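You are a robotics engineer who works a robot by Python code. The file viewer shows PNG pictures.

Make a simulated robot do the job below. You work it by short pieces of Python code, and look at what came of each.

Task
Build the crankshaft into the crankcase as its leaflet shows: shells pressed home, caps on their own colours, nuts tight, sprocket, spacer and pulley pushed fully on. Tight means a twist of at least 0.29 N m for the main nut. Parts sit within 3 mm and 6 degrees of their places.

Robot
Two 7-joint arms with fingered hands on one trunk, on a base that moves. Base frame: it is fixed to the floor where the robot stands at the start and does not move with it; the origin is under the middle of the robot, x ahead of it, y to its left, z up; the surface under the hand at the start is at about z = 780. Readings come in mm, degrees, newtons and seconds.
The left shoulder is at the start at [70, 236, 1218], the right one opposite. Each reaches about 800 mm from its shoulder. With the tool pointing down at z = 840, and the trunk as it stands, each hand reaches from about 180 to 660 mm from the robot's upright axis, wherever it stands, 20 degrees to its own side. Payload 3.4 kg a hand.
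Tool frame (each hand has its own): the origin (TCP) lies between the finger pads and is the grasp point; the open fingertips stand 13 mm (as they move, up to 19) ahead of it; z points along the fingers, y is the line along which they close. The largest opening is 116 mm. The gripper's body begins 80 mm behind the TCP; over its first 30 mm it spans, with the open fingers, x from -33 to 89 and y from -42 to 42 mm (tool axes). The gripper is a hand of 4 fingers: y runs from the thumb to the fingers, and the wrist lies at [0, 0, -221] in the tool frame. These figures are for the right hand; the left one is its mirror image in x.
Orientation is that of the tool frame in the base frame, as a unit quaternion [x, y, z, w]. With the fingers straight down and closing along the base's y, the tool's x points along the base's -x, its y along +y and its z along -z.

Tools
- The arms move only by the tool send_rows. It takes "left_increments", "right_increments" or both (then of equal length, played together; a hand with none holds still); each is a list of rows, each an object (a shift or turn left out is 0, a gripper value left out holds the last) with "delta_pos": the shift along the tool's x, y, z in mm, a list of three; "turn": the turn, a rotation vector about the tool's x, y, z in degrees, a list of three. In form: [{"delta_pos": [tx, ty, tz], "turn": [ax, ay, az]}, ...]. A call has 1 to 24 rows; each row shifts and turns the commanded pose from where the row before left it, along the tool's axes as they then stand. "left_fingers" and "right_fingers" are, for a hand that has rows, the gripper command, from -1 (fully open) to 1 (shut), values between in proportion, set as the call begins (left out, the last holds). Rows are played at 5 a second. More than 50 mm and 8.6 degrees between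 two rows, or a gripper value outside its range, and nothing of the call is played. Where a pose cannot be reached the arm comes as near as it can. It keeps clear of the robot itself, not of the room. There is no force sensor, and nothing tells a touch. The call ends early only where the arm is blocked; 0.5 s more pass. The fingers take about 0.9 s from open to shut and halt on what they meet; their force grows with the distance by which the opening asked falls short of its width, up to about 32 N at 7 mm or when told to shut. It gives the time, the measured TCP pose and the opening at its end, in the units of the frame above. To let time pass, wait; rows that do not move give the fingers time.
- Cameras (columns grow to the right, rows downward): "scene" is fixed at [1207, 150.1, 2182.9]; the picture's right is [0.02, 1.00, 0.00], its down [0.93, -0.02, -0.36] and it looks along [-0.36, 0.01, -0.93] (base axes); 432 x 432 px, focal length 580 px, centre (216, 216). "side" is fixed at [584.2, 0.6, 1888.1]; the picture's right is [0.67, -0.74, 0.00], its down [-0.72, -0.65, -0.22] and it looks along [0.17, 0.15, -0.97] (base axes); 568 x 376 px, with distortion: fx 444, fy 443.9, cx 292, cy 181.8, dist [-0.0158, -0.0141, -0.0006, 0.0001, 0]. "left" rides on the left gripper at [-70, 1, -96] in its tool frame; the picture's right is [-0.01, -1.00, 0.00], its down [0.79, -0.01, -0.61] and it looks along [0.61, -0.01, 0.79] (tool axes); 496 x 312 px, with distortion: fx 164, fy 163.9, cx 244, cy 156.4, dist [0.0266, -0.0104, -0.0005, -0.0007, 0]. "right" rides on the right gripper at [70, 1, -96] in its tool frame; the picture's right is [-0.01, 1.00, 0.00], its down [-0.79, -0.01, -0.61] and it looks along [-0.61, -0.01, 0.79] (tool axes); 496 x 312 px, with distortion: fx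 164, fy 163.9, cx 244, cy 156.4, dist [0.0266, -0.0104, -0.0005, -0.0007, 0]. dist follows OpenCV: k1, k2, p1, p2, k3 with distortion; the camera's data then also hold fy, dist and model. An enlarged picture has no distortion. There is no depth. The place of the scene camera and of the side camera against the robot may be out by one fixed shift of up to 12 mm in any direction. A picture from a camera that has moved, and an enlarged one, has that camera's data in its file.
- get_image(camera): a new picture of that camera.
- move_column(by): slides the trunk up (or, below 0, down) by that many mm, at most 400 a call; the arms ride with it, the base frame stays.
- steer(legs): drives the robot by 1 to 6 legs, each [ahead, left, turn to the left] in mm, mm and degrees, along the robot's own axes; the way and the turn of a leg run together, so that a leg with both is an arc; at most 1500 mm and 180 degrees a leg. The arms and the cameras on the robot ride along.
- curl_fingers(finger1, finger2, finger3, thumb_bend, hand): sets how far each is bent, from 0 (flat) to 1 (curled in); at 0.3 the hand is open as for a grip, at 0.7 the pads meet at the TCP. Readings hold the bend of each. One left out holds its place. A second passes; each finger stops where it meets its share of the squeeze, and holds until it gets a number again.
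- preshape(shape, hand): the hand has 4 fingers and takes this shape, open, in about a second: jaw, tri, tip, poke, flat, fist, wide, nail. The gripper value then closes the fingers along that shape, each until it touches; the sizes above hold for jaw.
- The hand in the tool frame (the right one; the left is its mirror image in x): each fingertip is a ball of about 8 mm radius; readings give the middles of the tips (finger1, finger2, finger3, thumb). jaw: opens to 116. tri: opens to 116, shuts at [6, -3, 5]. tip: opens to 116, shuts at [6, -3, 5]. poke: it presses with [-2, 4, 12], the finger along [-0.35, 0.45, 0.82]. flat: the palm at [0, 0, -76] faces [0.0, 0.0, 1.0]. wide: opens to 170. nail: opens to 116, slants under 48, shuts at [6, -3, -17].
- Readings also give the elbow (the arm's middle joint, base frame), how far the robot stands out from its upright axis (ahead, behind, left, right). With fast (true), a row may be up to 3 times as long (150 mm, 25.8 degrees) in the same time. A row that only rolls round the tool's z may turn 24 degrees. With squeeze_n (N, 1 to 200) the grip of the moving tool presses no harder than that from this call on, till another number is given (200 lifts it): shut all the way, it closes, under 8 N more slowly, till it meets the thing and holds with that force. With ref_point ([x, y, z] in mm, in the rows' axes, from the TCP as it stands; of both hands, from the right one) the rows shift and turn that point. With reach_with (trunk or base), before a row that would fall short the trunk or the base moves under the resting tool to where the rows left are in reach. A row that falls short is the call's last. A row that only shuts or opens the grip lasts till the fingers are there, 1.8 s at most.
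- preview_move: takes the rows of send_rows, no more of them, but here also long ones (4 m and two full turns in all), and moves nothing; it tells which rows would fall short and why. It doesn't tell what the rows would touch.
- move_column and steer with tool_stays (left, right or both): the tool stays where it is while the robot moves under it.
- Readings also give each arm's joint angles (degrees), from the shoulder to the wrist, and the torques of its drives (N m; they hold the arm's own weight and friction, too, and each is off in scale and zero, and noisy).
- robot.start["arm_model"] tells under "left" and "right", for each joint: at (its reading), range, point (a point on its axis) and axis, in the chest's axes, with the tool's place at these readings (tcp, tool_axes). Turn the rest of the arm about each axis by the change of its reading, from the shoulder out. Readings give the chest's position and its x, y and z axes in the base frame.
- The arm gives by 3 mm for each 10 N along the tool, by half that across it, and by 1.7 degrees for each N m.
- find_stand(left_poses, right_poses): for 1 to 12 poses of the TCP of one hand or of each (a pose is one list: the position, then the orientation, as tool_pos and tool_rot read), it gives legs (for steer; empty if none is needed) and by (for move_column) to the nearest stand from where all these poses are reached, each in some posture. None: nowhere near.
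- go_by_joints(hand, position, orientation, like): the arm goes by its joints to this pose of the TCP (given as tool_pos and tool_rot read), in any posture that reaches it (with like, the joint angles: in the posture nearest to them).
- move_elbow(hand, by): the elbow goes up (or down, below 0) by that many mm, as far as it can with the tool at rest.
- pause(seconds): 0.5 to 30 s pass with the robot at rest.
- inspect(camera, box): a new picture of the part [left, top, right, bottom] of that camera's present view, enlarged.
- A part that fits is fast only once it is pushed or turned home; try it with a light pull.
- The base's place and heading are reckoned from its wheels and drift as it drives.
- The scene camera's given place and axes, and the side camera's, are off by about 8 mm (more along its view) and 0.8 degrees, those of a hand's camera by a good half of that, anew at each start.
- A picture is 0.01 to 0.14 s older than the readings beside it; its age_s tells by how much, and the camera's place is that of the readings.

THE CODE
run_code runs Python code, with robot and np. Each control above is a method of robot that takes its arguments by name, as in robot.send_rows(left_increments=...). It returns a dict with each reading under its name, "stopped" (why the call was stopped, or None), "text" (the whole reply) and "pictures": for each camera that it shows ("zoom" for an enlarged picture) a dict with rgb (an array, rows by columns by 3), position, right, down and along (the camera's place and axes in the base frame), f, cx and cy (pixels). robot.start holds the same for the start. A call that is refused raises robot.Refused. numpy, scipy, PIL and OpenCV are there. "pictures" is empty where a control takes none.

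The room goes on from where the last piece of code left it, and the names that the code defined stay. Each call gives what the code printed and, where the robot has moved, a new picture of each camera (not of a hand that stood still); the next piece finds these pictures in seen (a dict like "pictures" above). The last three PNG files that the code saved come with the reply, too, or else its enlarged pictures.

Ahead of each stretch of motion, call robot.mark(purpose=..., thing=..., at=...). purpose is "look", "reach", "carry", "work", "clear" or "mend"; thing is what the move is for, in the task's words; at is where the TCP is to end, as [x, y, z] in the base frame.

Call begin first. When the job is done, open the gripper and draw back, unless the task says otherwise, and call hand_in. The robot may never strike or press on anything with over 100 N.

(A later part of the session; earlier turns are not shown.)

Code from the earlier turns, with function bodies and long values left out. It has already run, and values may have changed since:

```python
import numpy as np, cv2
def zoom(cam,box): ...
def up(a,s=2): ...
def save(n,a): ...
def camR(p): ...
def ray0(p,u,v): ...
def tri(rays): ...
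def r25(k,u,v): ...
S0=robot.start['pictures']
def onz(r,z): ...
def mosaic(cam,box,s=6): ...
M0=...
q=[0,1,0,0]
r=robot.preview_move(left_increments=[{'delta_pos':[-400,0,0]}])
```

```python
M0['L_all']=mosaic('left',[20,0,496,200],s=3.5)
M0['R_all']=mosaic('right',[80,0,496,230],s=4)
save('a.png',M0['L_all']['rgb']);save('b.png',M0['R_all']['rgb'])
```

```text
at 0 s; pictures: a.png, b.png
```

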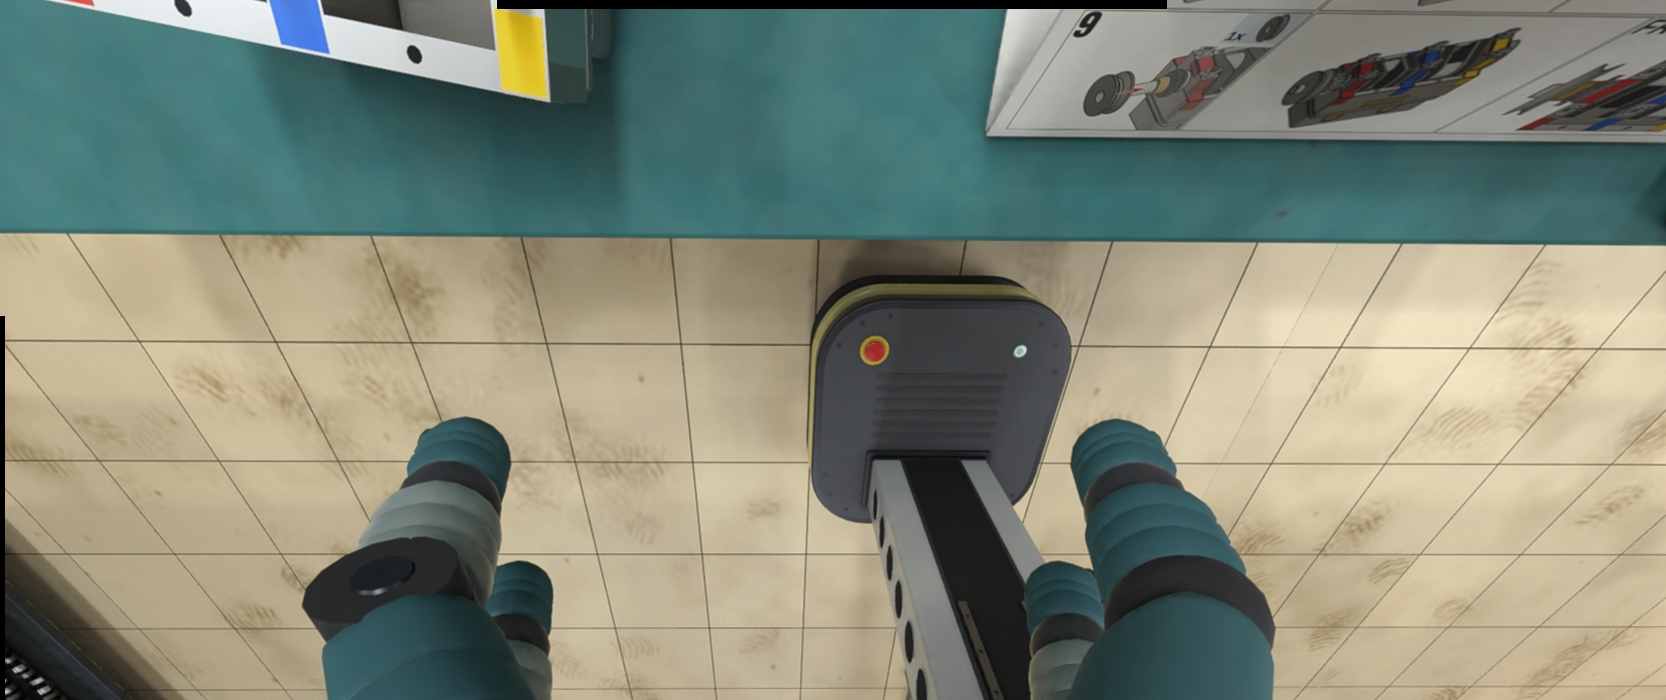

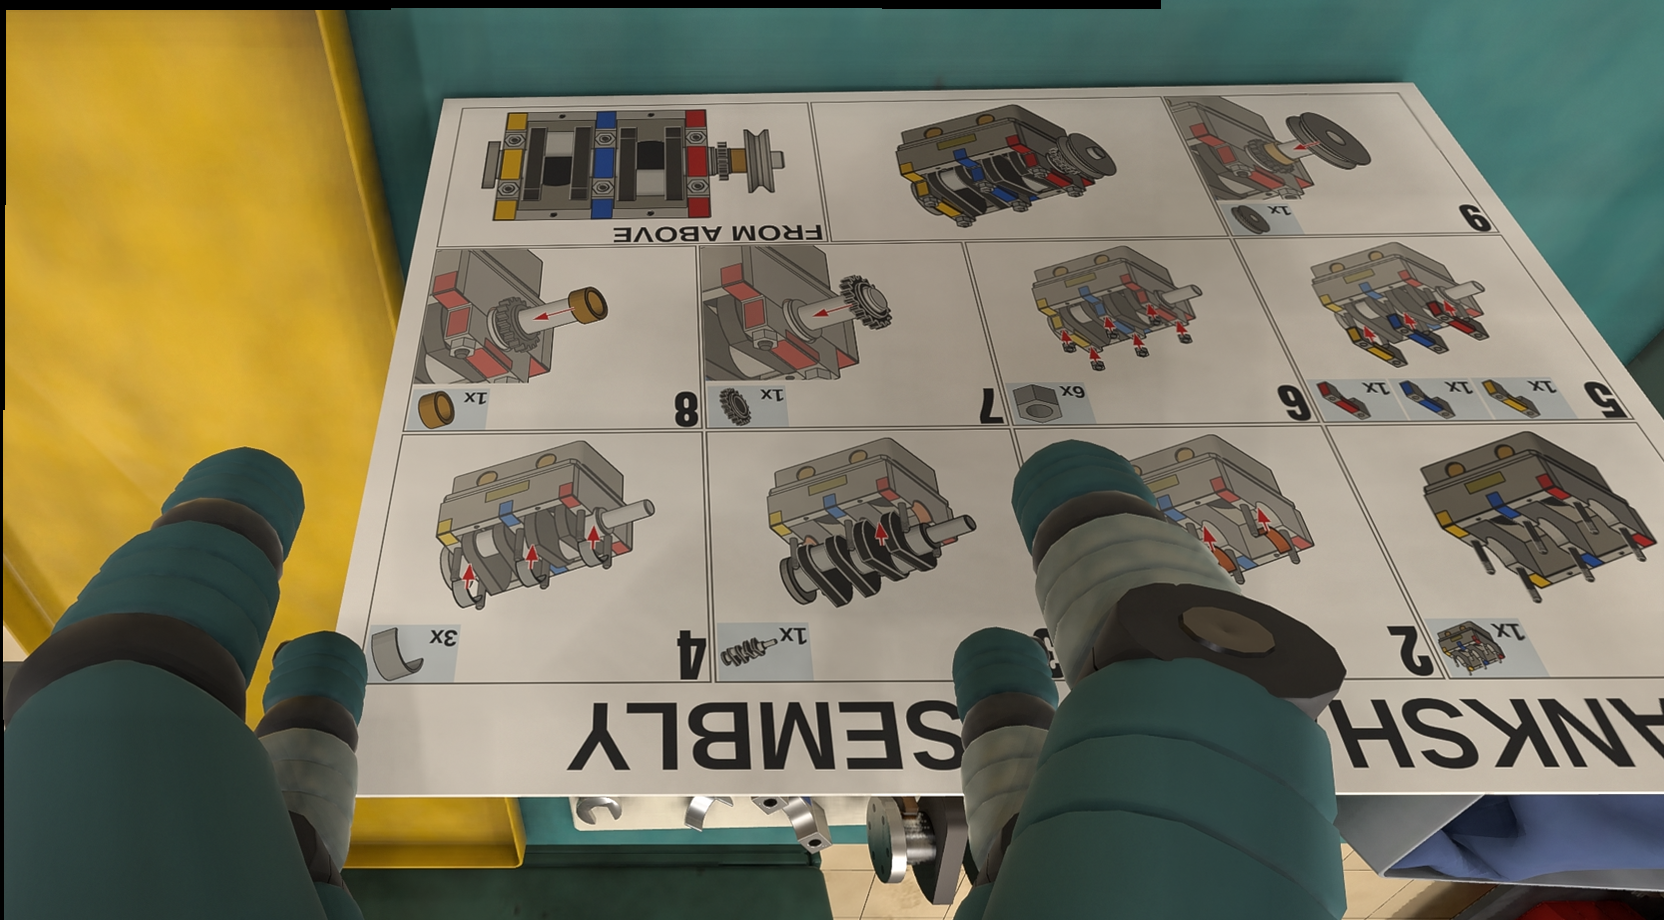

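```python
lib=r'''
import numpy as np, cv2
from scipy.spatial.transform import Rotation as Rot, Slerp
from scipy.optimize import least_squares
from scipy import ndimage
def RV(v): return Rot.from_rotvec(np.radians(v)).as_matrix()
def Rz(a): return RV([0,0,a])
def Ry(a): return RV([0,a,0])
def Rx(a): return RV([a,0,0])
def T(R=None,p=None):
    M=np.eye(4)
    if R is not None: M[:3,:3]=R
    if p is not None: M[:3,3]=p
    return M
def T6(v): return T(RV(v[3:6]),v[:3])
def to6(M): return np.r_[M[:3,3],np.degrees(Rot.from_matrix(M[:3,:3]).as_rotvec())]
inv=np.linalg.inv
def ap(M,P): return np.asarray(P,float)@M[:3,:3].T+M[:3,3]
def unit(v): v=np.asarray(v,float); return v/np.linalg.norm(v)
def nomT(p):
    R=np.array([p['right'],p['down'],p['along']]).T
    U,_,V=np.linalg.svd(R); return T(U@V,p['position'])
'''
exec(lib)
CAL={'scene':np.zeros(6),'side':np.zeros(6),'left':np.zeros(6),'right':np.zeros(6),'stand0':np.zeros(6)}
FIX={c:nomT(S0[c]) for c in ['scene','side']}
STAND='stand0'
def standT(v):  # odometry frame -> world, turning about a point on the bench
    c=np.array([600,300,900.]); return T(None,c)@T6(v)@T(None,-c)
def camT(p,C=None):
    C=C or CAL
    if p['cam'] in FIX: return FIX[p['cam']]@T6(C[p['cam']])
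    M=standT(C[p.get('stand','stand0')])@nomT(p)@T6(C[p['cam']])
    if p.get('shot') in C: M=M@T6(C[p['shot']])
    return M
def proj(p,P,C=None):
    Q=ap(inv(camT(p,C)),P); return np.stack([p['cx']+p['f']*Q[...,0]/Q[...,2],p['cy']+p['f']*Q[...,1]/Q[...,2]],-1)
def ray(p,u,v):
    M=camT(p); return M[:3,3],unit(M[:3,:3]@[(u-p['cx'])/p['f'],(v-p['cy'])/p['f'],1.])
OBS=[]
def ob(name,*l):
    for k,u,v in l: OBS.append((name,M0[k],u,v,1.0))
a,b='sc_tray','sd_tray'
for n,p1,p2 in [('nutF',(1395,656),(472,108)),('nut0',(424,166),(860,1109)),('nut1',(764,481),(804,619)),('rcn',(1356,84),(111,491)),('rcf',(1314,235),(255,408)),
 ('ycn',(409,228),(930,1035)),('ycf',(384,390),(1051,916)),('bcn',(497,541),(1056,720)),('bcf',(600,675),(1057,554)),('pul',(626,238),(758,888)),('spa',(962,157),(441,731)),('spr',(1120,271),(408,535)),('ring',(166,210),(1098,1250)),
 ('pg0',(785,311),(677,739)),('pg2',(1007,301),(506,597)),('pg4',(1230,290),(338,459)),('ph0',(786,402),(736,668)),('ph1',(898,396),(650,598)),('ph2',(1011,391),(564,528)),('ph3',(1123,386),(481,460)),('ph4',(1235,381),(397,391)),('ph5',(1347,376),(315,324))]:
    ob(n,(a,*p1),(b,*p2))
a,b='sc_case','sd_case'
for n,p1,p2 in [('cYn',(106,74),(963-636,654)),('cYf',(73,396),(1289-636,412)),('cRn',(553,130),(687-636,278)),('cRf',(536,454),(1008-636,50)),('hYn',(227.5,102),(898-636,537.5)),('hRn',(428,127.5),(774.5-636,369)),('hYf',(201.5,397),(1196-636,318.5)),('hRf',(409,423.5),(1070.5-636,156.5)),
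  ('sYn',(136,103),(994-636,538)),('sYf',(121,252),(1150-636,422)),('sBn',(345,129),(864-636,361)),('sBf',(335,279),(1017-636,249)),('sRn',(555,155),(734-636,189)),('sRf',(547,306),(889-636,80))]:
    ob(n,(a,*p1),(b,*p2))
ob('cYn',('L_all',550,102));ob('hYn',('L_all',414.5,54));ob('hRn',('L_all',183,7))
ob('lfTL',('sc_all',609,441),('sd_all',724,654));ob('lfBL',('sd_all',629,840),('L_all',986,135),('R_all',1413,83))
ob('lfFL',('sc_all',612,626),('sd_all',792,662));ob('lfFR',('sc_all',122,633),('sd_all',1184,1021))
ob('bcf',('R_all',816,843));ob('bcn',('R_all',771,803))
ob('lfg1',('sd_all',755,891),('R_all',1233,238));
FL=[('sc_all',u,v) for u,v in [(267,131),(635,129),(817,127),(998,126),(1177,124),(827,285),(1016,282),(1203,280)]]+[('sd_all',u,v) for u,v in [(104,621),(79,905),(217,1049),(367,891),(895,92),(1029,203),(1169,314),(1145,82),(1283,191),(1392,71)]]+[('L_all',u,v) for u,v in [(680,344),(534,343),(388,342),(691,462),(700,554),(1235,347),(1382,348),(1289,463),(1450,464)]]
for k,u,v in FL: print(k,u,v,onz(ray(M0[k],u,v),0))
```

```text
sc_all 267 131 [-477.5  -387.78    0.  ]
sc_all 635 129 [-468.26  169.28    0.  ]
sc_all 817 127 [-465.54  445.1     0.  ]
sc_all 998 126 [-461.02  719.5     0.  ]
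sc_all 1177 124 [-458.39  991.25    0.  ]
sc_all 827 285 [-187.01  443.58    0.  ]
sc_all 1016 282 [-185.71  719.65    0.  ]
sc_all 1203 280 [-182.77  992.95    0.  ]
sd_all 104 621 [  80.96 1039.69    0.  ]
sd_all 79 905 [-200.02  763.05    0.  ]
sd_all 217 1049 [-197.65  482.69    0.  ]
sd_all 367 891 [ 77.06 483.98   0.  ]
sd_all 895 92 [1471.54  761.67    0.  ]
sd_all 1029 203 [1468.21  480.33    0.  ]
sd_all 1169 314 [1471.1   203.49    0.  ]
sd_all 1145 82 [1749.58  480.09    0.  ]
sd_all 1283 191 [1747.39  201.49    0.  ]
sd_all 1392 71 [2026.9   202.06    0.  ]
L_all 680 344 [ 63.37 492.28   0.  ]
L_all 534 343 [ 62.28 793.68   0.  ]
L_all 388 342 [  61.18 1094.27    0.  ]
L_all 691 462 [-212.55  493.67    0.  ]
L_all 700 554 [-488.34  493.94    0.  ]
L_all 1235 347 [  69.22 -660.09    0.  ]
L_all 1382 348 [  70.36 -967.24    0.  ]
L_all 1289 463 [-200.85 -921.21    0.  ]
L_all 1450 464 [ -199.63 -1304.8      0.  ]
at 0 s; pictures: none, as the robot has not moved
```

```python
FL=[f for f in FL if f[0]!='L_all' or f[1] in (680,691,700)]
FLO=[]
for k,u,v in FL:
    P=onz(ray(M0[k],u,v),0); FLO.append((M0[k],u,v,round((P[0]-75)/277),round((P[1]-470)/277)))
PT={}
def init_pts():
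    names=sorted(set(o[0] for o in OBS))
    for n in names:
        if n not in PT:
            rs=[ray(o[1],o[2],o[3]) for o in OBS if o[0]==n]
            if len(rs)>1: PT[n]=tri(rs)[0]
init_pts()
CAL['grid']=np.array([75,470,277,0.,0,0])
PRI={'scene':[9,9,12,.6,.6,.6],'side':[9,9,12,.6,.6,.6],'left':[3,3,4,.35,.35,.35],'right':[3,3,4,.35,.35,.35]}
def gridP(g,i,j): return Rz(g[3])@np.array([i*g[2],j*g[2],0])+[g[0],g[1],0]
LINES=[]
def ba0():
    keys=['scene','side','left','right','grid'];names=list(PT)
    x0=np.r_[np.concatenate([CAL[k] for k in keys]),np.concatenate([PT[n] for n in names])]
    def un(x):
        C=dict(CAL);C.update({k:x[6*i:6*i+6] for i,k in enumerate(keys)});P={n:x[30+3*i:33+3*i] for i,n in enumerate(names)};return C,P
    def f(x):
        C,P=un(x);r=[]
        cache={}
        def pj(p,X):
            if id(p) not in cache: cache[id(p)]=inv(camT(p,C))
            Q=ap(cache[id(p)],X);return np.stack([p['cx']+p['f']*Q[...,0]/Q[...,2],p['cy']+p['f']*Q[...,1]/Q[...,2]],-1)
        for n,p,u,v,s in OBS: r.append((pj(p,P[n])-[u,v])/s)
        if not LINES:
            for p,u,v,i,j in FLO: r.append(pj(p,gridP(C['grid'],i,j))-[u,v])
        for p,ij,uv,nn in LINES:
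            g=C['grid'];X=np.c_[ij*g[2],np.zeros(len(ij))]@Rz(g[3]).T+[g[0],g[1],0]
            r.append(((pj(p,X)-uv)*nn).sum(1)/1.0)
        for k in PRI: r.append(C[k]/PRI[k])
        r.append(C['grid'][4:]);r.append([(P['lfBL'][2]-782)/3,(P['lfFL'][2]-783)/3,(P['lfFR'][2]-P['lfFL'][2])/0.5])
        z=np.array([P[n][2] for n in names if n[:2] in('pg','ph')]);r.append((z-z.mean())/.5)
        for grp in (['cYn','cYf','cRn','cRf','hYn','hRn','hYf','hRf'],['nutF','nut0','nut1'],['sYn','sYf','sBn','sBf','sRn','sRf']):
            z=np.array([P[n][2] for n in grp]);r.append((z-z.mean())/.3)
        return np.concatenate(r)
    s=least_squares(f,x0,loss='soft_l1');C,P=un(s.x);CAL.update(C);PT.update(P);return s
s=ba0()
for k in CAL: print(k,CAL[k])
for n in PT: print(n,PT[n],[np.round(proj(o[1],PT[n])-[o[2],o[3]],1).tolist() for o in OBS if o[0]==n])
for p,u,v,i,j in FLO: print(i,j,proj(p,gridP(CAL['grid'],i,j))-[u,v])
```

```text
scene [ 5.57 -3.7   1.67  0.34  0.78 -0.5 ]
side [-7.93  5.89  1.14 -0.13 -0.1  -0.23]
left [ 0.15 -0.43 -8.88 -0.21  0.46  0.4 ]
right [-0.56 -1.89  3.48 -0.22 -0.68 -0.13]
stand0 [0. 0. 0. 0. 0. 0.]
grid [ 62.94 482.03 277.82   0.09   0.     0.  ]
bcf [939.79 -41.65 825.55] [[0.3, -0.1], [0.3, 0.1], [-0.1, -0.1]]
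bcn [886.18 -84.46 825.52] [[-0.0, 0.1], [-0.1, 0.1], [0.1, 0.1]]
cRf [636.27 540.38 900.47] [[0.3, 0.2], [0.0, 0.4]]
cRn [487.81 563.87 900.46] [[-0.2, 0.5], [-0.4, 0.1]]
cYf [607.51 353.94 900.33] [[-0.7, -1.0], [0.0, -1.8]]
cYn [458.54 377.23 900.37] [[-0.7, -0.2], [-0.7, 0.2], [-0.3, -0.8]]
hRf [622.13 490.03 900.47] [[0.0, 0.3], [-0.2, 0.2]]
hRn [485.93 511.49 900.47] [[0.3, 0.2], [-0.1, 0.4], [0.1, -0.1]]
hYf [609.11 406.48 900.43] [[-0.1, 0.0], [-0.1, -0.1]]
hYn [472.89 427.87 900.48] [[0.0, 0.3], [0.1, -0.1], [0.0, 0.3]]
lfBL [444.96 156.1  783.88] [[-0.3, -0.6], [0.2, 0.7], [-0.2, 0.2]]
lfFL [638.86 157.58 783.12] [[-0.5, 0.2], [-0.5, -0.2]]
lfFR [ 639.44 -264.    783.11] [[-0.1, -0.0], [-0.1, -0.1]]
lfTL [ 598.21  156.37 1045.56] [[-1.1, 0.3], [-0.8, -0.3]]
lfg1 [491.68  48.91 864.88] [[0.8, -0.4], [0.1, -0.3]]
nut0 [ 719.43 -127.92  798.3 ] [[-0.2, -0.3], [0.0, -0.3]]
nut1 [856.73  17.55 798.32] [[0.2, -0.1], [0.3, 0.0]]
nutF [932.36 270.81 798.37] [[0.4, 0.2], [0.2, 0.5]]
pg0 [783.8   23.94 794.11] [[-0.3, -0.1], [-0.2, -0.3]]
pg2 [780.93 116.   794.16] [[-0.0, 0.0], [-0.1, 0.0]]
pg4 [777.59 208.54 794.14] [[-0.5, 0.1], [-0.5, -0.3]]
ph0 [822.79  25.24 794.17] [[-0.1, 0.1], [-0.2, -0.0]]
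ph1 [821.06  71.16 794.23] [[-0.0, 0.3], [-0.2, 0.2]]
ph2 [819.53 117.62 794.17] [[0.1, 0.0], [0.1, 0.1]]
ph3 [818.09 163.45 794.11] [[-0.5, 0.0], [-0.4, -0.3]]
ph4 [816.66 209.89 794.14] [[0.1, -0.1], [0.1, 0.1]]
ph5 [815.18 256.07 794.09] [[-0.1, -0.2], [0.0, -0.2]]
pul [756.69 -40.26 811.34] [[0.3, -0.0], [0.2, 0.1]]
rcf [764.56 242.38 826.55] [[-0.3, 0.1], [-0.3, -0.1]]
rcn [698.92 262.05 826.52] [[-0.5, 0.2], [-0.5, -0.2]]
ring [ 739.82 -231.28  805.5 ] [[1.1, -0.0], [0.7, 0.4]]
sBf [581.74 453.49 951.22] [[-0.1, -0.3], [0.1, -0.3]]
sBn [514.61 463.55 951.27] [[-0.2, 0.1], [-0.2, -0.1]]
sRf [594.93 536.69 951.32] [[0.5, 0.2], [0.2, 0.6]]
sRn [527.25 547.56 951.28] [[0.5, -0.2], [0.5, 0.2]]
sYf [568.86 369.66 951.28] [[0.8, -0.2], [0.6, 0.3]]
sYn [501.34 380.19 951.23] [[0.5, -0.8], [0.7, -0.0]]
spa [719.66  97.54 800.87] [[0.2, -0.0], [0.1, 0.1]]
spr [771.43 162.97 803.15] [[-0.2, 0.1], [-0.2, -0.1]]
ycf [ 823.91 -132.56  825.69] [[0.3, -0.0], [0.2, 0.1]]
ycn [ 755.89 -126.69  825.96] [[0.0, -0.0], [0.0, 0.0]]
-2 -3 [0.46 0.56]
-2 -1 [-0.68 -0.2 ]
-2 0 [-0.54  0.43]
-2 1 [-0.27  0.07]
-2 2 [1.16 0.71]
-1 0 [ 0.15 -1.6 ]
-1 1 [-0.48 -0.4 ]
-1 2 [-0.03 -0.19]
0 2 [-1.16  0.28]
-1 1 [ 0.71 -0.5 ]
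-1 0 [-2.09  0.03]
0 0 [ 0.54 -0.76]
5 1 [0.56 0.89]
5 0 [ 0.31 -1.23]
5 -1 [-0.4   1.15]
6 0 [-0.54 -0.03]
6 -1 [ 0.   -0.57]
7 -1 [0.45 0.1 ]
0 0 [-0.63  0.06]
-1 0 [0.39 0.04]
-2 0 [ 0.75 -0.06]
at 0 s; pictures: none, as the robot has not moved
```

```python
A=M0['sc_all'];B=M0['sd_all'];L=M0['L_all']
print('near edge',onz(ray(A,650,377),780),onz(ray(A,1290,370),780),onz(ray(B,640,945),780))
print('far edge',onz(ray(A,650,1061),780),onz(ray(B,1000,290),780))
for v in (1068,1104,1108,1143):
    o,d=ray(A,650,v);print(v,[(z,round(onz((o,d),z)[0])) for z in (750,700,600,400,300,200,150,100,0)])
print('button',tri([ray(B,547,1068),ray(L,874,351)]))
for z in (0,100,200,250):
    print(z,'base L',onz(ray(L,930,276),z),onz(ray(L,930,299),z),onz(ray(L,808,440),z),onz(ray(L,1071,355),z),'sc',onz(ray(A,312,340),z),onz(ray(A,651,340),z),'sd',onz(ray(B,700,1062),z),onz(ray(B,575,983),z),onz(ray(B,430,1078),z))
print('leaflet TR',onz(ray(A,31,448),1045.5))
print('bin',tri([ray(A,950,647),ray(B,578,381)]),tri([ray(A,950,968),ray(B,815,177)]),onz(ray(B,358,143),880))
print('ytray',tri([ray(A,25,1055),ray(B,1510,712)]))
print('col',onz(ray(A,397,277),270),onz(ray(A,563,277),270))
AM=robot.start['arm_model']
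def fk(h,qq,full=False):
    m=AM[h];M=np.eye(4);pts=[];axs=[]
    for i in range(7):
        p=np.array(m['point'][i]);a=unit(m['axis'][i])
        pts.append(ap(M,p));axs.append(M[:3,:3]@a)
        R=RV(a*(qq[i]-m['at'][i]));M=M@T(R,p-R@p)
    U,_,V=np.linalg.svd(np.array(m['tool_axes']).T)
    E=M@T(U@V,m['tcp'])
    return (E,np.array(pts),np.array(axs)) if full else E
for h in ['left','right']:
    E,p,a=fk(h,[0,0,0,0,0,0,0],True);print(h,E,p,a,sep='\n')
```

```text
near edge [390.84 196.03 780.  ] [389.76 790.17 780.  ] [392.12  92.11 780.  ]
far edge [1009.03  183.49  780.  ] [1006.89  248.38  780.  ]
1068 [(750, 1010), (700, 1004), (600, 990), (400, 963), (300, 950), (200, 936), (150, 930), (100, 923), (0, 910)]
1104 [(750, 1039), (700, 1033), (600, 1022), (400, 999), (300, 987), (200, 976), (150, 970), (100, 964), (0, 953)]
1108 [(750, 1042), (700, 1036), (600, 1025), (400, 1002), (300, 991), (200, 980), (150, 974), (100, 969), (0, 957)]
1143 [(750, 1069), (700, 1064), (600, 1055), (400, 1036), (300, 1027), (200, 1017), (150, 1013), (100, 1008), (0, 999)]
button (array([135.46, 118.31, 251.3 ]), [0.33, 0.33])
0 base L [197.65 -18.95   0.  ] [155.24 -25.98   0.  ] [-156.02  206.54    0.  ] [  45.06 -344.51    0.  ] sc [-126.84 -266.98    0.  ] [-121.86  221.11    0.  ] sd [210.34  -9.37   0.  ] [168.95 185.4    0.  ] [-46.19 242.37   0.  ]
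100 base L [219.23   6.05 100.  ] [180.34  -0.4  100.  ] [-105.12  212.85  100.  ] [  79.3  -292.52  100.  ] sc [ -65.91 -247.61  100.  ] [-61.15 218.12 100.  ] sd [229.67  -8.72 100.  ] [190.48 175.72 100.  ] [-13.26 229.67 100.  ]
200 base L [240.82  31.05 200.  ] [205.44  25.18 200.  ] [-54.22 219.16 200.  ] [ 113.53 -240.54  200.  ] sc [  -4.98 -228.24  200.  ] [ -0.45 215.12 200.  ] sd [249.    -8.07 200.  ] [212.   166.04 200.  ] [ 19.68 216.97 200.  ]
250 base L [251.61  43.55 250.  ] [217.99  37.97 250.  ] [-28.76 222.31 250.  ] [ 130.65 -214.54  250.  ] sc [  25.48 -218.56  250.  ] [ 29.9  213.63 250.  ] sd [258.66  -7.75 250.  ] [222.76 161.2  250.  ] [ 36.14 210.61 250.  ]
leaflet TR [ 598.87 -264.13 1045.5 ]
bin (array([686.6 , 437.16, 846.79]), [0.39, 0.39]) (array([951.85, 415.78, 849.41]), [1.58, 1.58]) [707.14 707.35 880.  ]
ytray (array([ 999.27, -302.18,  803.97]), [1.08, 1.08])
col [ -54.32 -110.73  270.  ] [-52.31 101.91 270.  ]
left
[[  -0.      1.      0.     68.94]
 [   1.      0.      0.    235.78]
 [   0.      0.     -1.   -798.  ]
 [   0.      0.      0.      1.  ]]
[[  66.6   168.5     0.4 ]
 [  66.56  235.4     0.43]
 [  66.82  235.45  -81.61]
 [  96.07  235.53 -272.94]
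 [  67.67  235.58 -370.1 ]
 [  68.31  235.68 -576.5 ]
 [  68.47  235.73 -631.5 ]]
[[ 0. -1. -0.]
 [ 1.  0.  0.]
 [-0. -0.  1.]
 [ 0. -1. -0.]
 [-0. -0.  1.]
 [ 0. -1. -0.]
 [-0. -0.  1.]]
right
[[  -0.      1.      0.     68.83]
 [   1.      0.      0.   -236.3 ]
 [   0.      0.     -1.   -798.31]
 [   0.      0.      0.      1.  ]]
[[  66.6  -169.9     0.2 ]
 [  66.54 -236.8     0.14]
 [  66.8  -236.77  -81.93]
 [  95.99 -236.65 -273.3 ]
 [  67.64 -236.61 -370.53]
 [  68.22 -236.49 -576.91]
 [  68.35 -236.41 -631.91]]
[[ 0. -1. -0.]
 [-1.  0. -0.]
 [ 0.  0. -1.]
 [-0. -1. -0.]
 [ 0.  0. -1.]
 [-0. -1. -0.]
 [ 0.  0. -1.]]
at 0 s; pictures: none, as the robot has not moved
```

```python
from PIL import ImageDraw
def crop(p,P,half=60,s=4):
    u,v=proj(p,P);u=int(round(u));v=int(round(v))
    M=np.array([[s,0,-s*(u-half)],[0,s,-s*(v-half)]],float)
    q=dict(p);q['rgb']=cv2.warpAffine(p['rgb'],M,(int(2*half*s),int(2*half*s)),flags=cv2.INTER_CUBIC)
    q['f']=p['f']*s;q['cx']=s*(p['cx']-(u-half));q['cy']=s*(p['cy']-(v-half));return q
def grid(im,step=50):
    im=im.copy()
    for x in range(0,im.shape[1],step):
        for y in range(0,im.shape[0],step): cv2.circle(im,(x,y),1,(0,255,255),-1)
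    return im
SH0={'cu1':(707,-228,802),'cu2':(880,-143,802),'cu3':(848,-40,802),'g1':(760,-167,802),'g2':(930,-128,802),'g3':(772,72,802)}
CR={k:[crop(M0[c],P,75,3) for c in('sc_tray','sd_tray')] for k,P in SH0.items()}
ks=list(SH0)
save('a.png',np.vstack([np.hstack([grid(CR[k][i]['rgb']) for k in ks[:3]]) for i in (0,1)]))
save('b.png',np.vstack([np.hstack([grid(CR[k][i]['rgb']) for k in ks[3:]]) for i in (0,1)]))
ck=[crop(M0[c],(895,125,840),370,1.2) for c in('sc_tray','sd_tray')]
save('c.png',np.hstack([c['rgb'] for c in ck]))
```

```text
at 0 s; pictures: a.png, b.png, c.png
```

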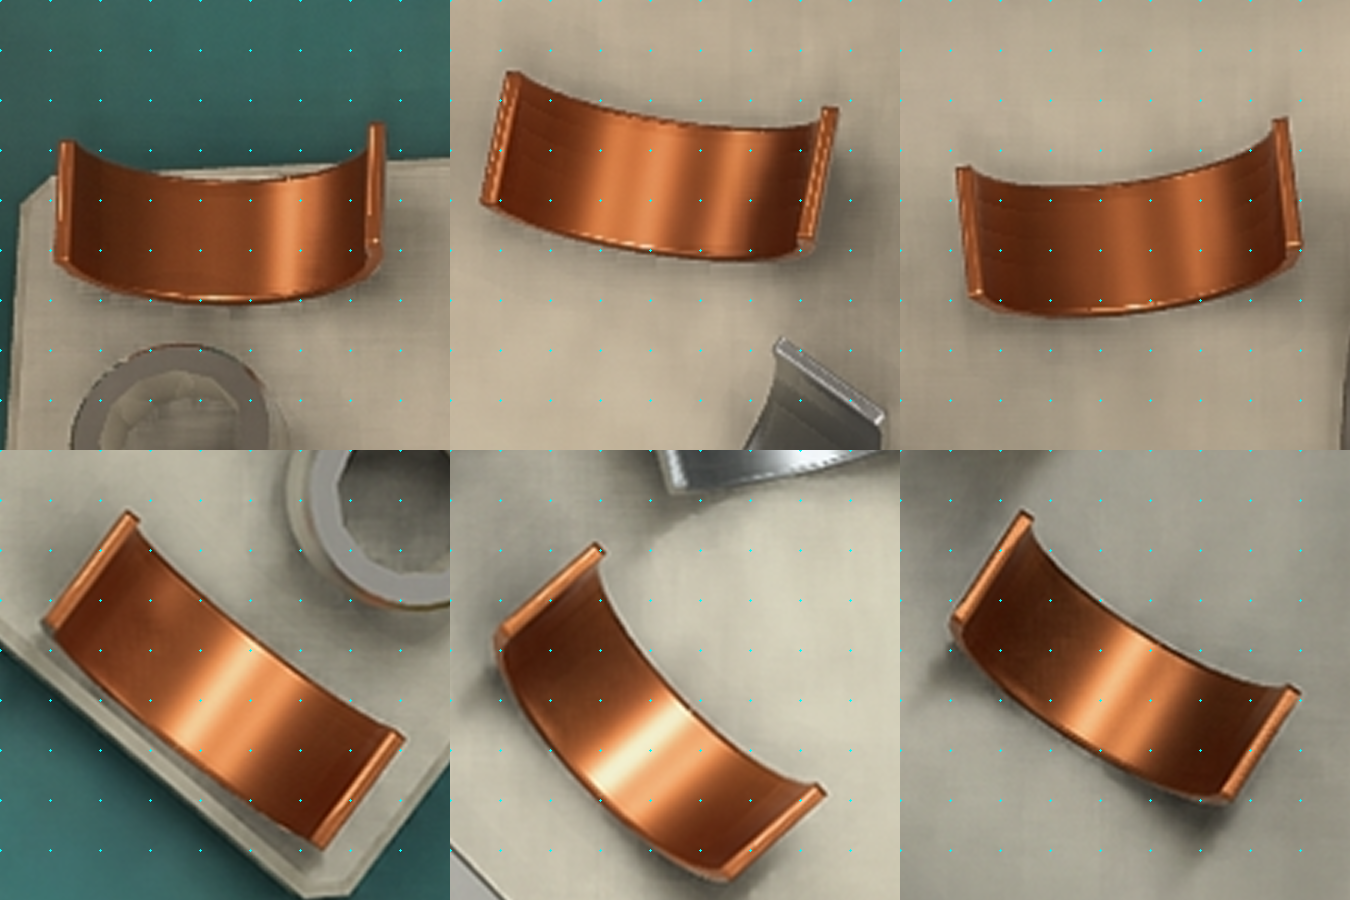

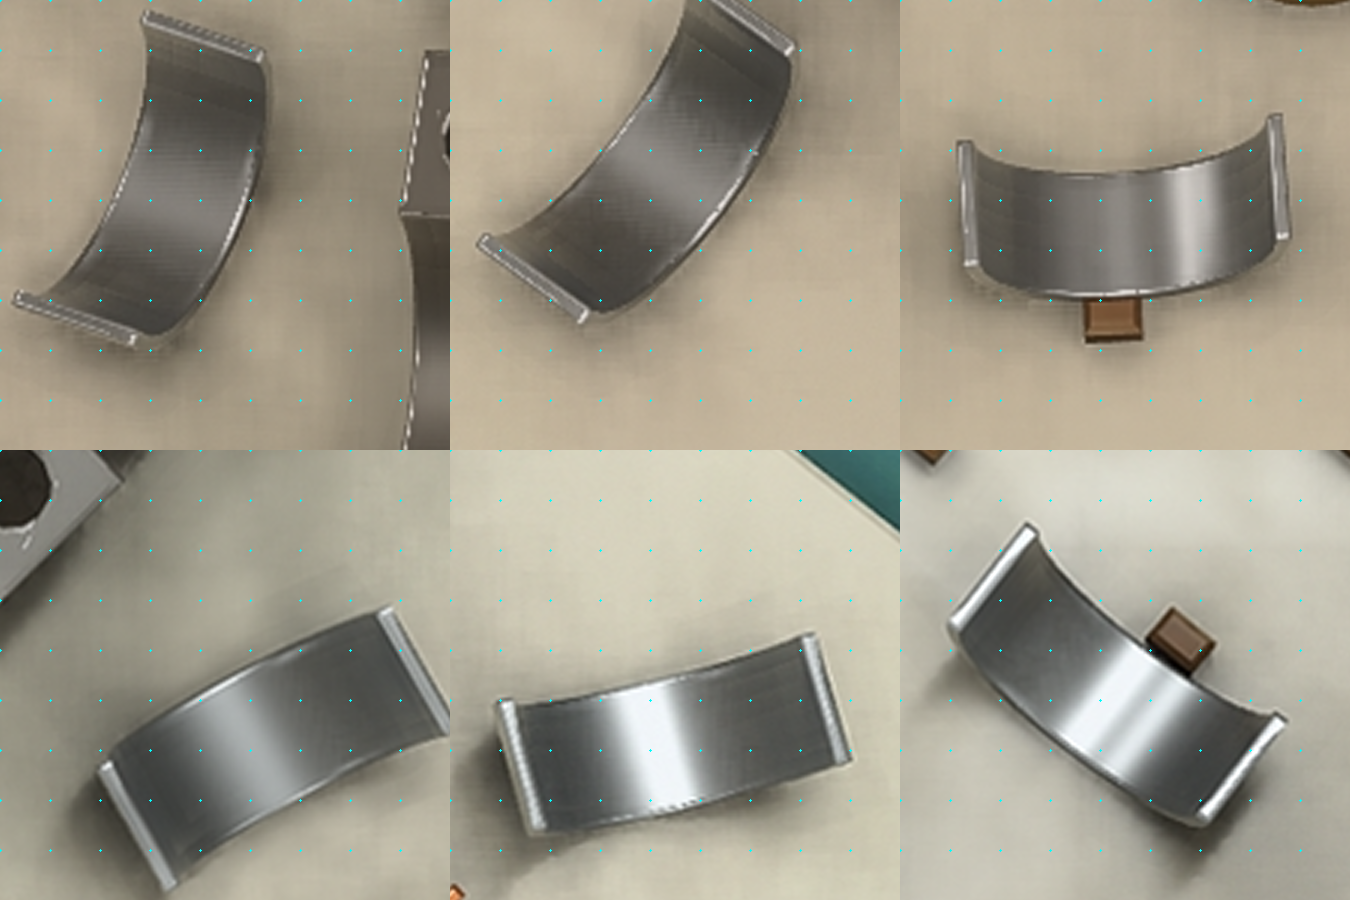

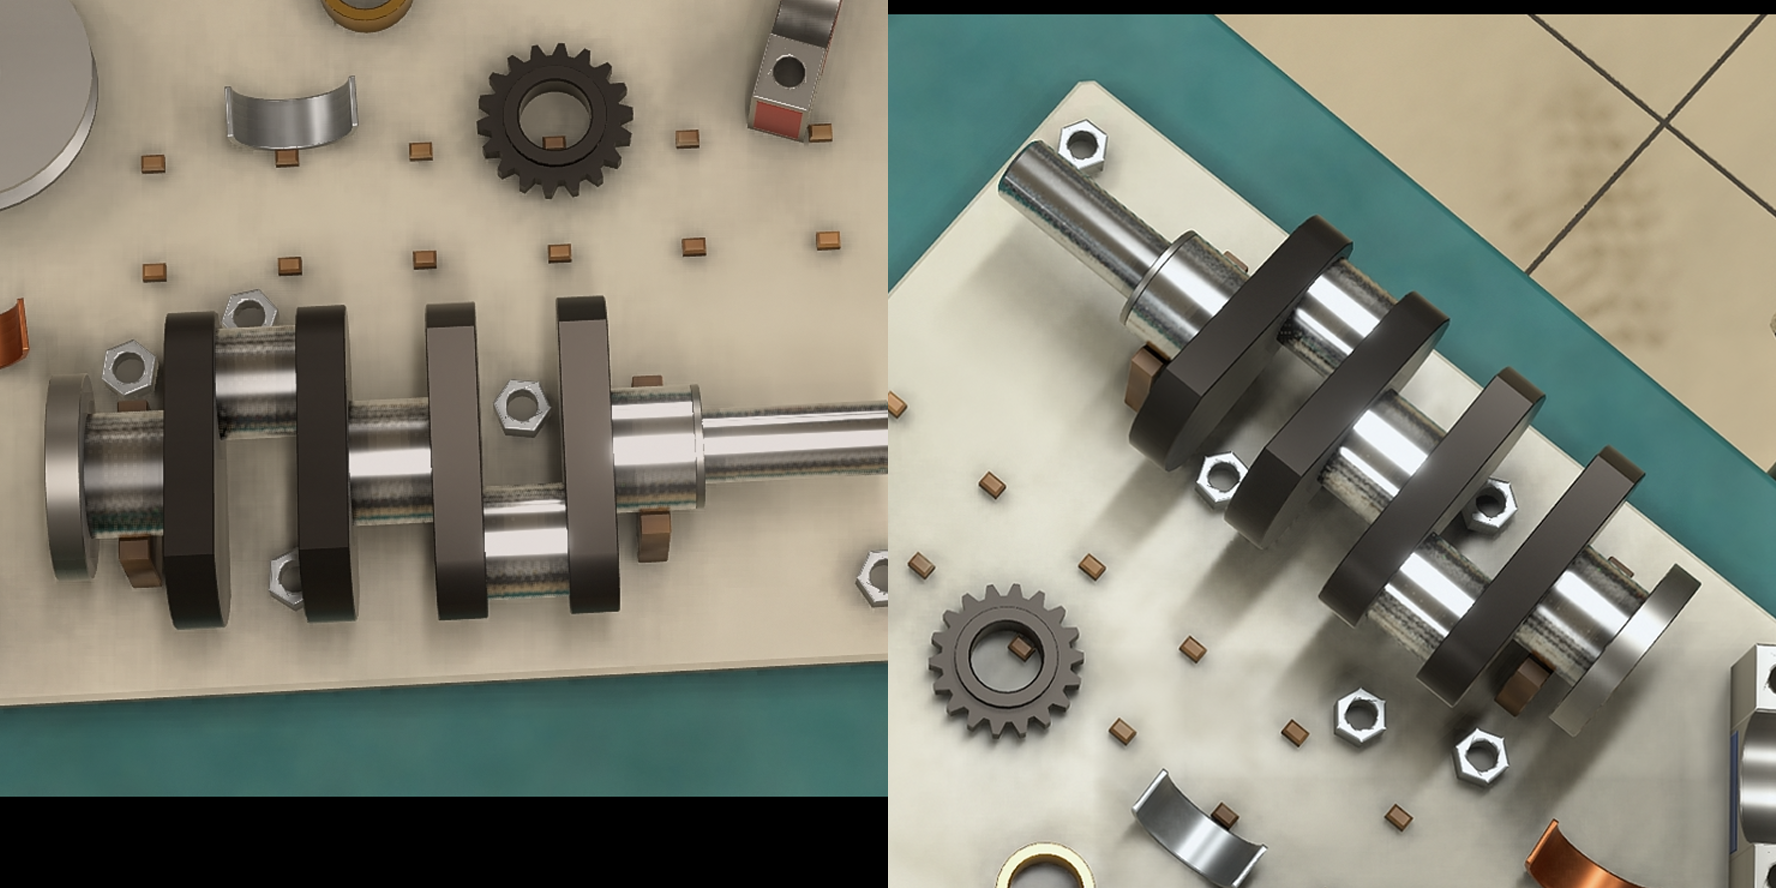

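```python
cs={'cu1':[((67,142),(318,396)),((62,262),(399,287)),((376,124),(48,177)),((373,243),(132,65))],
'cu2':[((63,73),(276,430)),((38,203),(372,340)),((380,108),(53,188)),((355,239),(149,97))],
'cu3':[((64,168),(324,349)),((76,295),(394,239)),((381,119),(57,171)),((394,245),(127,64))],
'g1':[((146,15),(169,438)),((261,56),(104,317)),((17,297),(450,283)),((134,340),(386,161))],
'g2':[((243,-27),(88,382)),((342,49),(56,251)),((34,240),(395,312)),((134,317),(360,186))],
'g3':[((64,143),(302,371)),((71,263),(381,267)),((376,116),(55,178)),((384,237),(131,77))]}
SHP={}
for k,l in cs.items():
    res=[tri([ray(CR[k][0],*a),ray(CR[k][1],*b)]) for a,b in l];P=np.array([r[0] for r in res])
    ch=(P[2]+P[3]-P[0]-P[1])/2;w=(P[1]+P[3]-P[0]-P[2])/2
    SHP[k]=(P.mean(0),np.degrees(np.arctan2(ch[1],ch[0])))
    print(k,P.mean(0),P[:,2],'chord',np.linalg.norm(ch).round(2),'yaw',SHP[k][1].round(1),'w',np.linalg.norm(w).round(2),[r[1][0] for r in res])
for n,a,b in [('w4a',(607,321),(1168,376)),('w4b',(558,322),(1201,405)),('w3a',(476,326),(1267,454)),('w3b',(427,327),(1301,481)),('w2a',(349,549),(1497,377)),('w2b',(299,550),(1534,405)),('w1a',(217,556),(1598,455)),('w1b',(166,557),(1636,483))]:
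    print(n,*tri([ray(ck[0],*a),ray(ck[1],b[0]-888,b[1])]))
# axis from the nose and journal silhouettes
def plane(p,a,b):
    o,d1=ray(p,*a);_,d2=ray(p,*b);n=unit(np.cross(d1,d2));return o,n
pl=[plane(M0['sc_tray'],(1250,518),(1395,511)),plane(M0['sc_tray'],(1250,577),(1395,570)),plane(M0['sd_tray'],(440,106),(538,193)),plane(M0['sd_tray'],(403,147),(505,231))]
def fr(x):
    r=[]
    for o,n in pl:
        for y in(215,275): r.append(abs((np.array([x[0]+(y-105)*x[3],y,x[1]])-o)@n)-x[2])
    return r
s=least_squares(fr,[890,840,12,-0.03]);print(s.x,s.fun)
```

```text
cu1 [ 705.33 -226.52  810.72] [810.72 810.46 810.2  811.49] chord 42.97 yaw 92.7 w 17.86 [0.02, 0.02, 0.28, 0.19]
cu2 [ 872.63 -143.91  810.17] [809.84 810.76 809.39 810.7 ] chord 42.81 yaw 82.7 w 18.06 [0.01, 0.01, 0.02, 0.18]
cu3 [847.89 -38.02 811.09] [810.21 811.25 811.12 811.8 ] chord 42.81 yaw 98.0 w 17.86 [0.03, 0.1, 0.06, 0.11]
g1 [ 755.68 -176.78  810.72] [810.81 810.86 810.43 810.8 ] chord 43.03 yaw -19.9 w 17.46 [0.14, 0.11, 0.13, 0.02]
g2 [ 920.82 -131.72  810.5 ] [809.5  811.07 810.55 810.88] chord 43.02 yaw -35.4 w 17.67 [0.3, 0.02, 0.17, 0.07]
g3 [769.74  72.41 811.53] [810.55 812.17 811.49 811.91] chord 42.78 yaw 94.1 w 17.68 [0.07, 0.11, 0.15, 0.07]
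w4a [864.49 177.16 877.09] [1.05, 1.05]
w4b [864.42 161.95 877.13] [0.53, 0.53]
w3a [865.84 135.14 878.57] [1.1, 1.1]
w3b [866.12 120.09 879.99] [0.49, 0.49]
w2a [936.86  95.61 879.2 ] [0.31, 0.31]
w2b [937.18  80.14 880.64] [0.2, 0.2]
w1a [938.49  54.06 879.5 ] [0.6, 0.6]
w1b [938.88  38.49 881.4 ] [0.4, 0.4]
[894.02 822.97  11.46  -0.02] [ -0.51   0.48   0.72  -0.25   9.81  11.98 -11.03 -11.2 ]
at 0 s; pictures: none, as the robot has not moved
```

```python
def fr(x):
    r=[]
    for (o,n),sg in zip(pl,SG):
        for y in(215,275): r.append(sg*((np.array([x[0]+(y-108)*x[3],y,x[1]])-o)@n)-x[2])
    return r
SG=[np.sign((np.array([897,245,843])-o)@n) for o,n in pl]
s=least_squares(fr,[900,843,12,-0.03]);print(SG,s.x,s.fun)
LIM=np.array(AM['left']['range'])
def ik_all(h,E,n=72):
    """E: tool pose in the chest frame. returns rows q(7), elbow(3)"""
    sg=1 if h=='left' else -1
    S=np.array([66.6,236*sg,0.3]);W=E[:3,3]-221.5*E[:3,2];d=W-S;D=np.linalg.norm(d)
    u=np.array([29.4,0,-273.4]);f0=np.array([-27.7,0,-303.6]);lu=np.linalg.norm(u);lf=np.linalg.norm(f0)
    c=(D*D-lu*lu-lf*lf)/(2*lu*lf)
    if abs(c)>1: return np.zeros((0,10))
    q4=np.degrees(np.arccos(c)+np.arctan2(29.4,273.4)+np.arctan2(27.7,303.6))
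    if q4>144: return np.zeros((0,10))
    R4=Ry(-q4);w=unit(u+R4@f0);dn=d/D
    ax=np.cross(w,dn);R0=Rot.from_rotvec(unit(ax)*np.arctan2(np.linalg.norm(ax),w@dn))
    Ru=Rot.from_rotvec(np.linspace(0,2*np.pi,n,endpoint=False)[:,None]*dn)*R0
    e=Ru.as_euler('YXZ',degrees=True)
    Rt=np.array([[0,1,0],[1,0,0],[0,0,-1.]])
    Rw=Rot.from_matrix(R4.T@Ru.inv().as_matrix()@E[:3,:3]@Rt.T).as_euler('ZYZ',degrees=True)
    el=S+Ru.apply(u);out=[]
    wr=lambda a:(a+180)%360-180
    for a in (e,np.c_[e[:,0]+180,180-e[:,1],e[:,2]+180]):
        for b in (Rw,np.c_[Rw[:,0]+180,-Rw[:,1],Rw[:,2]+180]):
            Q=wr(np.c_[-a[:,0],sg*a[:,1],sg*a[:,2],np.full(n,q4),sg*b[:,0],-b[:,1],sg*b[:,2]])
            ok=((Q>=LIM[:,0])&(Q<=LIM[:,1])).all(1);out.append(np.c_[Q,el][ok])
    return np.vstack(out)
for h in ['left','right']:
    E=fk(h,AM[h]['at']);s=ik_all(h,E,720);i=np.abs(s[:,:7]-AM[h]['at']).max(1).argmin();print(s[i],AM[h]['at'])
def Rtool(yaw,tilt=0,taz=0):
    """fingers down, closing axis (tool y) at world heading yaw; then the tool leans so the fingers point toward heading taz"""
    R=Rz(yaw-90)@np.diag([-1,1,-1.])
    return RV(np.array([np.sin(np.radians(taz)),-np.cos(np.radians(taz)),0])*tilt)@R
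def chestT(x,y,th,z): return T(Rz(th),[x,y,z])
def ext(th): return 133*abs(np.cos(np.radians(th)))+95*abs(np.sin(np.radians(th)))+130
def mintilt(h,C,P,Dmax=565):
    S=ap(C,[66.6,236 if h=='left' else -236,0]);az=np.degrees(np.arctan2(P[1]-S[1],P[0]-S[0]))
    for t in range(0,90):
        if np.linalg.norm(np.array(P)-221.5*Rtool(0,t,az)[:,2]-S)<Dmax: return t
tg={'cu1':(705,-226,808),'cu2':(873,-144,808),'g2':(921,-132,808),'bcap':(913,-63,815),'crank':(900,108,860),'nut4':(925,70,800),'nutF':(932,271,800)}
for th in (50,60,70,80,90):
    for y0 in (50,130,210):
        for z in (1200,):
            C=chestT(418-ext(th),y0,th,z)
            print(th,y0,z,'x0',round(C[0,3]),{k:mintilt('right',C,P) for k,P in tg.items()},'L',[mintilt('left',C,P) for P in [(535,375,940),(561,542,940),(561,542,980)]])
```

```text
[np.float64(1.0), np.float64(-1.0), np.float64(1.0), np.float64(-1.0)] [899.08 844.91  11.14  -0.02] [-0.25  0.74  0.73 -0.24 -1.33  0.84 -0.32 -0.16]
[  70.1    68.23  -46.52  122.28   97.12 -114.69  142.87  187.45  482.    -21.92] [69.06, 67.87, -45.47, 122.31, 96.9, -115.1, 143.02]
[  75.11   31.44  -56.66   86.7  -105.61  113.76  138.14  308.57 -357.64  -47.31] [74.91, 31.1, -56.49, 86.7, -105.77, 113.99, 138.37]
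50 50 1200 x0 130 {'cu1': 0, 'cu2': 0, 'g2': 10, 'bcap': 5, 'crank': 5, 'nut4': 14, 'nutF': 43} L [0, 21, 20]
50 130 1200 x0 130 {'cu1': 0, 'cu2': 3, 'g2': 15, 'bcap': 7, 'crank': 0, 'nut4': 10, 'nutF': 27} L [0, 12, 11]
50 210 1200 x0 130 {'cu1': 0, 'cu2': 11, 'g2': 23, 'bcap': 13, 'crank': 0, 'nut4': 10, 'nutF': 19} L [0, 6, 5]
60 50 1200 x0 139 {'cu1': 0, 'cu2': 0, 'g2': 5, 'bcap': 0, 'crank': 0, 'nut4': 5, 'nutF': 25} L [6, 31, 30]
60 130 1200 x0 139 {'cu1': 0, 'cu2': 1, 'g2': 12, 'bcap': 3, 'crank': 0, 'nut4': 4, 'nutF': 15} L [2, 20, 20]
60 210 1200 x0 139 {'cu1': 0, 'cu2': 11, 'g2': 21, 'bcap': 10, 'crank': 0, 'nut4': 5, 'nutF': 9} L [1, 14, 13]
70 50 1200 x0 153 {'cu1': 0, 'cu2': 0, 'g2': 3, 'bcap': 0, 'crank': 0, 'nut4': 0, 'nutF': 14} L [12, 40, 39]
70 130 1200 x0 153 {'cu1': 0, 'cu2': 1, 'g2': 11, 'bcap': 1, 'crank': 0, 'nut4': 0, 'nutF': 6} L [7, 28, 27]
70 210 1200 x0 153 {'cu1': 0, 'cu2': 12, 'g2': 22, 'bcap': 10, 'crank': 0, 'nut4': 2, 'nutF': 2} L [5, 20, 19]
80 50 1200 x0 171 {'cu1': 0, 'cu2': 0, 'g2': 2, 'bcap': 0, 'crank': 0, 'nut4': 0, 'nutF': 5} L [16, 50, 47]
80 130 1200 x0 171 {'cu1': 0, 'cu2': 3, 'g2': 12, 'bcap': 1, 'crank': 0, 'nut4': 0, 'nutF': 0} L [10, 34, 33]
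80 210 1200 x0 171 {'cu1': 2, 'cu2': 16, 'g2': 25, 'bcap': 11, 'crank': 0, 'nut4': 0, 'nutF': 0} L [7, 24, 23]
90 50 1200 x0 193 {'cu1': 0, 'cu2': 0, 'g2': 4, 'bcap': 0, 'crank': 0, 'nut4': 0, 'nutF': 0} L [19, 63, 56]
90 130 1200 x0 193 {'cu1': 0, 'cu2': 6, 'g2': 15, 'bcap': 3, 'crank': 0, 'nut4': 0, 'nutF': 0} L [11, 39, 37]
90 210 1200 x0 193 {'cu1': 10, 'cu2': 21, 'g2': 31, 'bcap': 14, 'crank': 0, 'nut4': 1, 'nutF': 0} L [6, 27, 26]
at 0 s; pictures: none, as the robot has not moved
```

```python
r=robot.preview_move(right_increments=[{'delta_pos':[100,-100,-50]}]); print(r)
r=robot.preview_move(right_increments=[{'delta_pos':[0,0,0],'turn':[0,0,90]}]); print(r['text'])
r=robot.preview_move(right_increments=[{'delta_pos':[0,0,0],'turn':[0,0,-90]}]); print(r['text'])
print(robot.find_stand(right_poses=[[500,-200,1000,0,1,0,0]]))
```

```text
{'stopped': None, 'text': 'every row is in reach\nright fingertips at the last pose, as now bent (base frame): [[402.0, -200.0, 1109.0], [440.0, -200.0, 1109.0], [440.0, -332.0, 1109.0], [402.0, -332.0, 1109.0]]', 'every row is in reach': '', 'right fingertips at the last pose, as now bent (base frame)': [[402.0, -200.0, 1109.0], [440.0, -200.0, 1109.0], [440.0, -332.0, 1109.0], [402.0, -332.0, 1109.0]], 'pictures': {}}
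right hand would fall short: row 1 (row 1: joint 3, 7 at its end (1 is at the shoulder); short by 2.0 mm and 41.0 degrees; another posture of the arm reaches the last pose; with reach_with the robot looks for a place from which the rows are in reach)
right fingertips at the last pose, as now bent (base frame): [[587.0, -147.0, 1059.0], [587.0, -185.0, 1059.0], [455.0, -185.0, 1059.0], [455.0, -147.0, 1059.0]]
every row is in reach
right fingertips at the last pose, as now bent (base frame): [[455.0, -185.0, 1059.0], [455.0, -147.0, 1059.0], [587.0, -147.0, 1059.0], [587.0, -185.0, 1059.0]]
{'stopped': None, 'text': 'legs: []\nby: 0.0', 'legs': [], 'by': 0.0, 'pictures': {}}
at 0 s; pictures: scene, side
```

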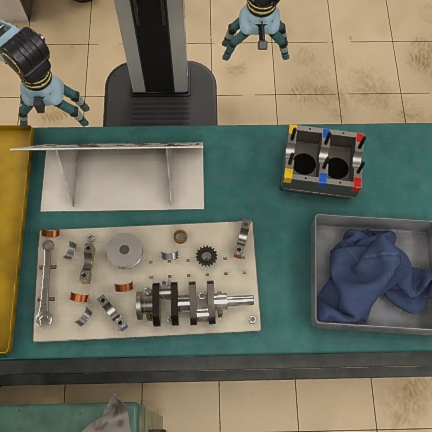

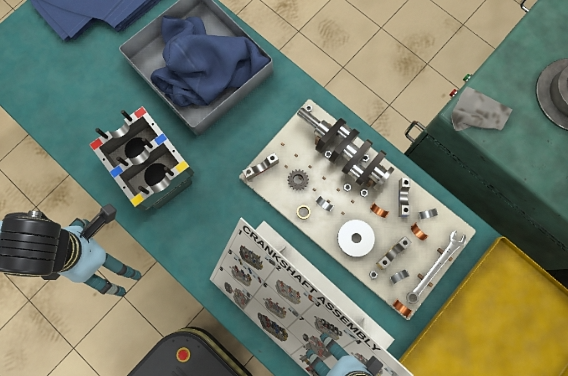

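```python
def seg(a,b,n=12): return np.linspace(a,b,n)
def d_leaf(P):
    # distance to the leaflet's stand, taken as a prism
    tri_=np.array([[445,780],[598,1047],[603,1047],[640,780]],np.float32)
    P=np.atleast_2d(P);out=[]
    for p in P:
        d=max(0,-cv2.pointPolygonTest(tri_.reshape(-1,1,2),(float(p[0]),float(p[2])),True));dy=max(0,p[1]-158,-266-p[1]);out.append(np.hypot(d,dy))
    return np.array(out)
def armclear(h,C,E,el):
    S=ap(C,[66.6,236 if h=='left' else -236,0]);W=E[:3,3]-221.5*E[:3,2];e=ap(C,el)
    return d_leaf(np.vstack([seg(S,e),seg(e,W),seg(W,E[:3,3]-80*E[:3,2],5)])).min()
def show(h,C,E,sgn=1,k=5):
    s=ik_all(h,inv(C)@E,120);s=s[np.sign(s[:,5])==sgn] if sgn else s
    s=s[s[:,1]<=147]
    if not len(s): print('  none');return
    s=s[np.argsort(s[:,9])]
    for i in np.unique(np.linspace(0,len(s)-1,k).astype(int)):
        print('  ',np.round(s[i,:7]).astype(int),'elbow',np.round(ap(C,s[i,7:])),'clear',round(armclear(h,C,E,s[i,7:])))
for z in (1250,1320):
    C=chestT(155,120,70,z)
    for n,P,yaw,t,az in [('cu1',(705,-226,811),2.7,0,0),('cu3',(848,-38,811),8,0,0),('cu2',(873,-144,811),-7,12,-20),('over',(700,100,1000),45,0,0),('case',(548,459,905),81,0,0)]:
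        print(z,n);show('right',C,T(Rtool(yaw,t,az),P),k=4)
```

```text
1250 cu1
   [ -2  29 129  73 163  97 120] elbow [ 534.   26. 1023.] clear 0
   [ 11  40 141  73 143  91 108] elbow [ 582.   52. 1051.] clear 2
   [ -61   17   73   73 -115   75  165] elbow [ 426. -139. 1120.] clear 17
   [  77  135 -146   73  -45   36  157] elbow [ 531. -139. 1267.] clear 74
1250 cu3
   [ 14  31  96  65 163  94 145] elbow [ 572.   92. 1037.] clear 0
   [ 53  43 123  65 112  74 123] elbow [ 637.  162. 1126.] clear 86
   [ 93  64 138  65  61  46 125] elbow [ 674.  111. 1233.] clear 176
   [-13 100 -76  65  -1  35 155] elbow [ 661.   18. 1267.] clear 182
1250 cu2
   [ -17   34   90   56 -163   79  167] elbow [ 547.  -17. 1051.] clear 0
   [ 37  53 136  56 122  65 130] elbow [ 641.   93. 1119.] clear 81
   [ 55  64 147  56  98  53 125] elbow [ 662.   82. 1171.] clear 133
   [  51   98 -144   56   10   27  152] elbow [ 645.  -22. 1246.] clear 161
1250 over
   [ 57   1  84 129 113 115  82] elbow [ 510.  308. 1105.] clear 102
   [  96  141  -98  129  -96   90 -166] elbow [ 518. -145. 1226.] clear 102
   [116   5 104 129  79  62  77] elbow [ 534.  314. 1361.] clear 102
   [168  23 112 129   7  26 129] elbow [ 545.  114. 1484.] clear 102
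1250 case
   [  20   24  -15  103 -150  115 -171] elbow [ 535.  173. 1022.] clear 45
   [  36   47  -43  103 -123   98 -153] elbow [ 621.  164. 1100.] clear 56
   [  86   56 -107  103  -97   71 -143] elbow [ 658.  194. 1230.] clear 187
   [ -60  145   25  103  -68   42 -148] elbow [ 609.  254. 1344.] clear 267
1320 cu1
   [ -4  29 132  58 164  83 121] elbow [ 531.   16. 1094.] clear 20
   [ -42   18   81   58 -134   75  153] elbow [ 450.  -91. 1131.] clear 23
   [ 107  145 -142   58  -79   47  163] elbow [ 494. -142. 1236.] clear 60
   [107 105 142  58  41  34 110] elbow [ 617.  -59. 1272.] clear 80
1320 cu3
   [  -8   34   75   48 -164   80  162] elbow [ 560.   21. 1112.] clear 51
   [ -18   38   62   48 -146   76  169] elbow [ 559.   -9. 1126.] clear 62
   [ 44  48 141  48 104  62 129] elbow [ 637.  122. 1183.] clear 131
   [  27   83 -118   48    2   36  154] elbow [ 657.   24. 1262.] clear 179
1320 cu2
   [ -15   40   88   34 -163   62  164] elbow [ 571.  -10. 1136.] clear 71
   [ -24   42   71   34 -143   59  170] elbow [ 567.  -31. 1147.] clear 76
   [  -5   76 -104   34   33   33  146] elbow [ 637.   -1. 1226.] clear 149
   [150 105 121  34   5  31 156] elbow [ 629.  -20. 1230.] clear 147
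1320 over
   [ 42  -4  88 125 133 114  94] elbow [ 471.  271. 1116.] clear 102
   [  92  137 -110  125 -102   75 -165] elbow [ 531. -139. 1305.] clear 102
   [  36  131  -85  125  -80   40 -164] elbow [ 579.  -60. 1451.] clear 102
   [-16 142 -65 125   2  14 133] elbow [ 599.  102. 1509.] clear 102
1320 case
   [ 15 -14  15  95 162 106 152] elbow [ 376.  214. 1070.] clear 208
   [  27   41  -40   95 -133   92 -158] elbow [ 594.  158. 1135.] clear 88
   [  68   53  -95   95 -107   68 -145] elbow [ 647.  196. 1246.] clear 198
   [ 104   37 -147   95  -79   41 -143] elbow [ 619.  265. 1351.] clear 280
at 0 s; pictures: none, as the robot has not moved
```

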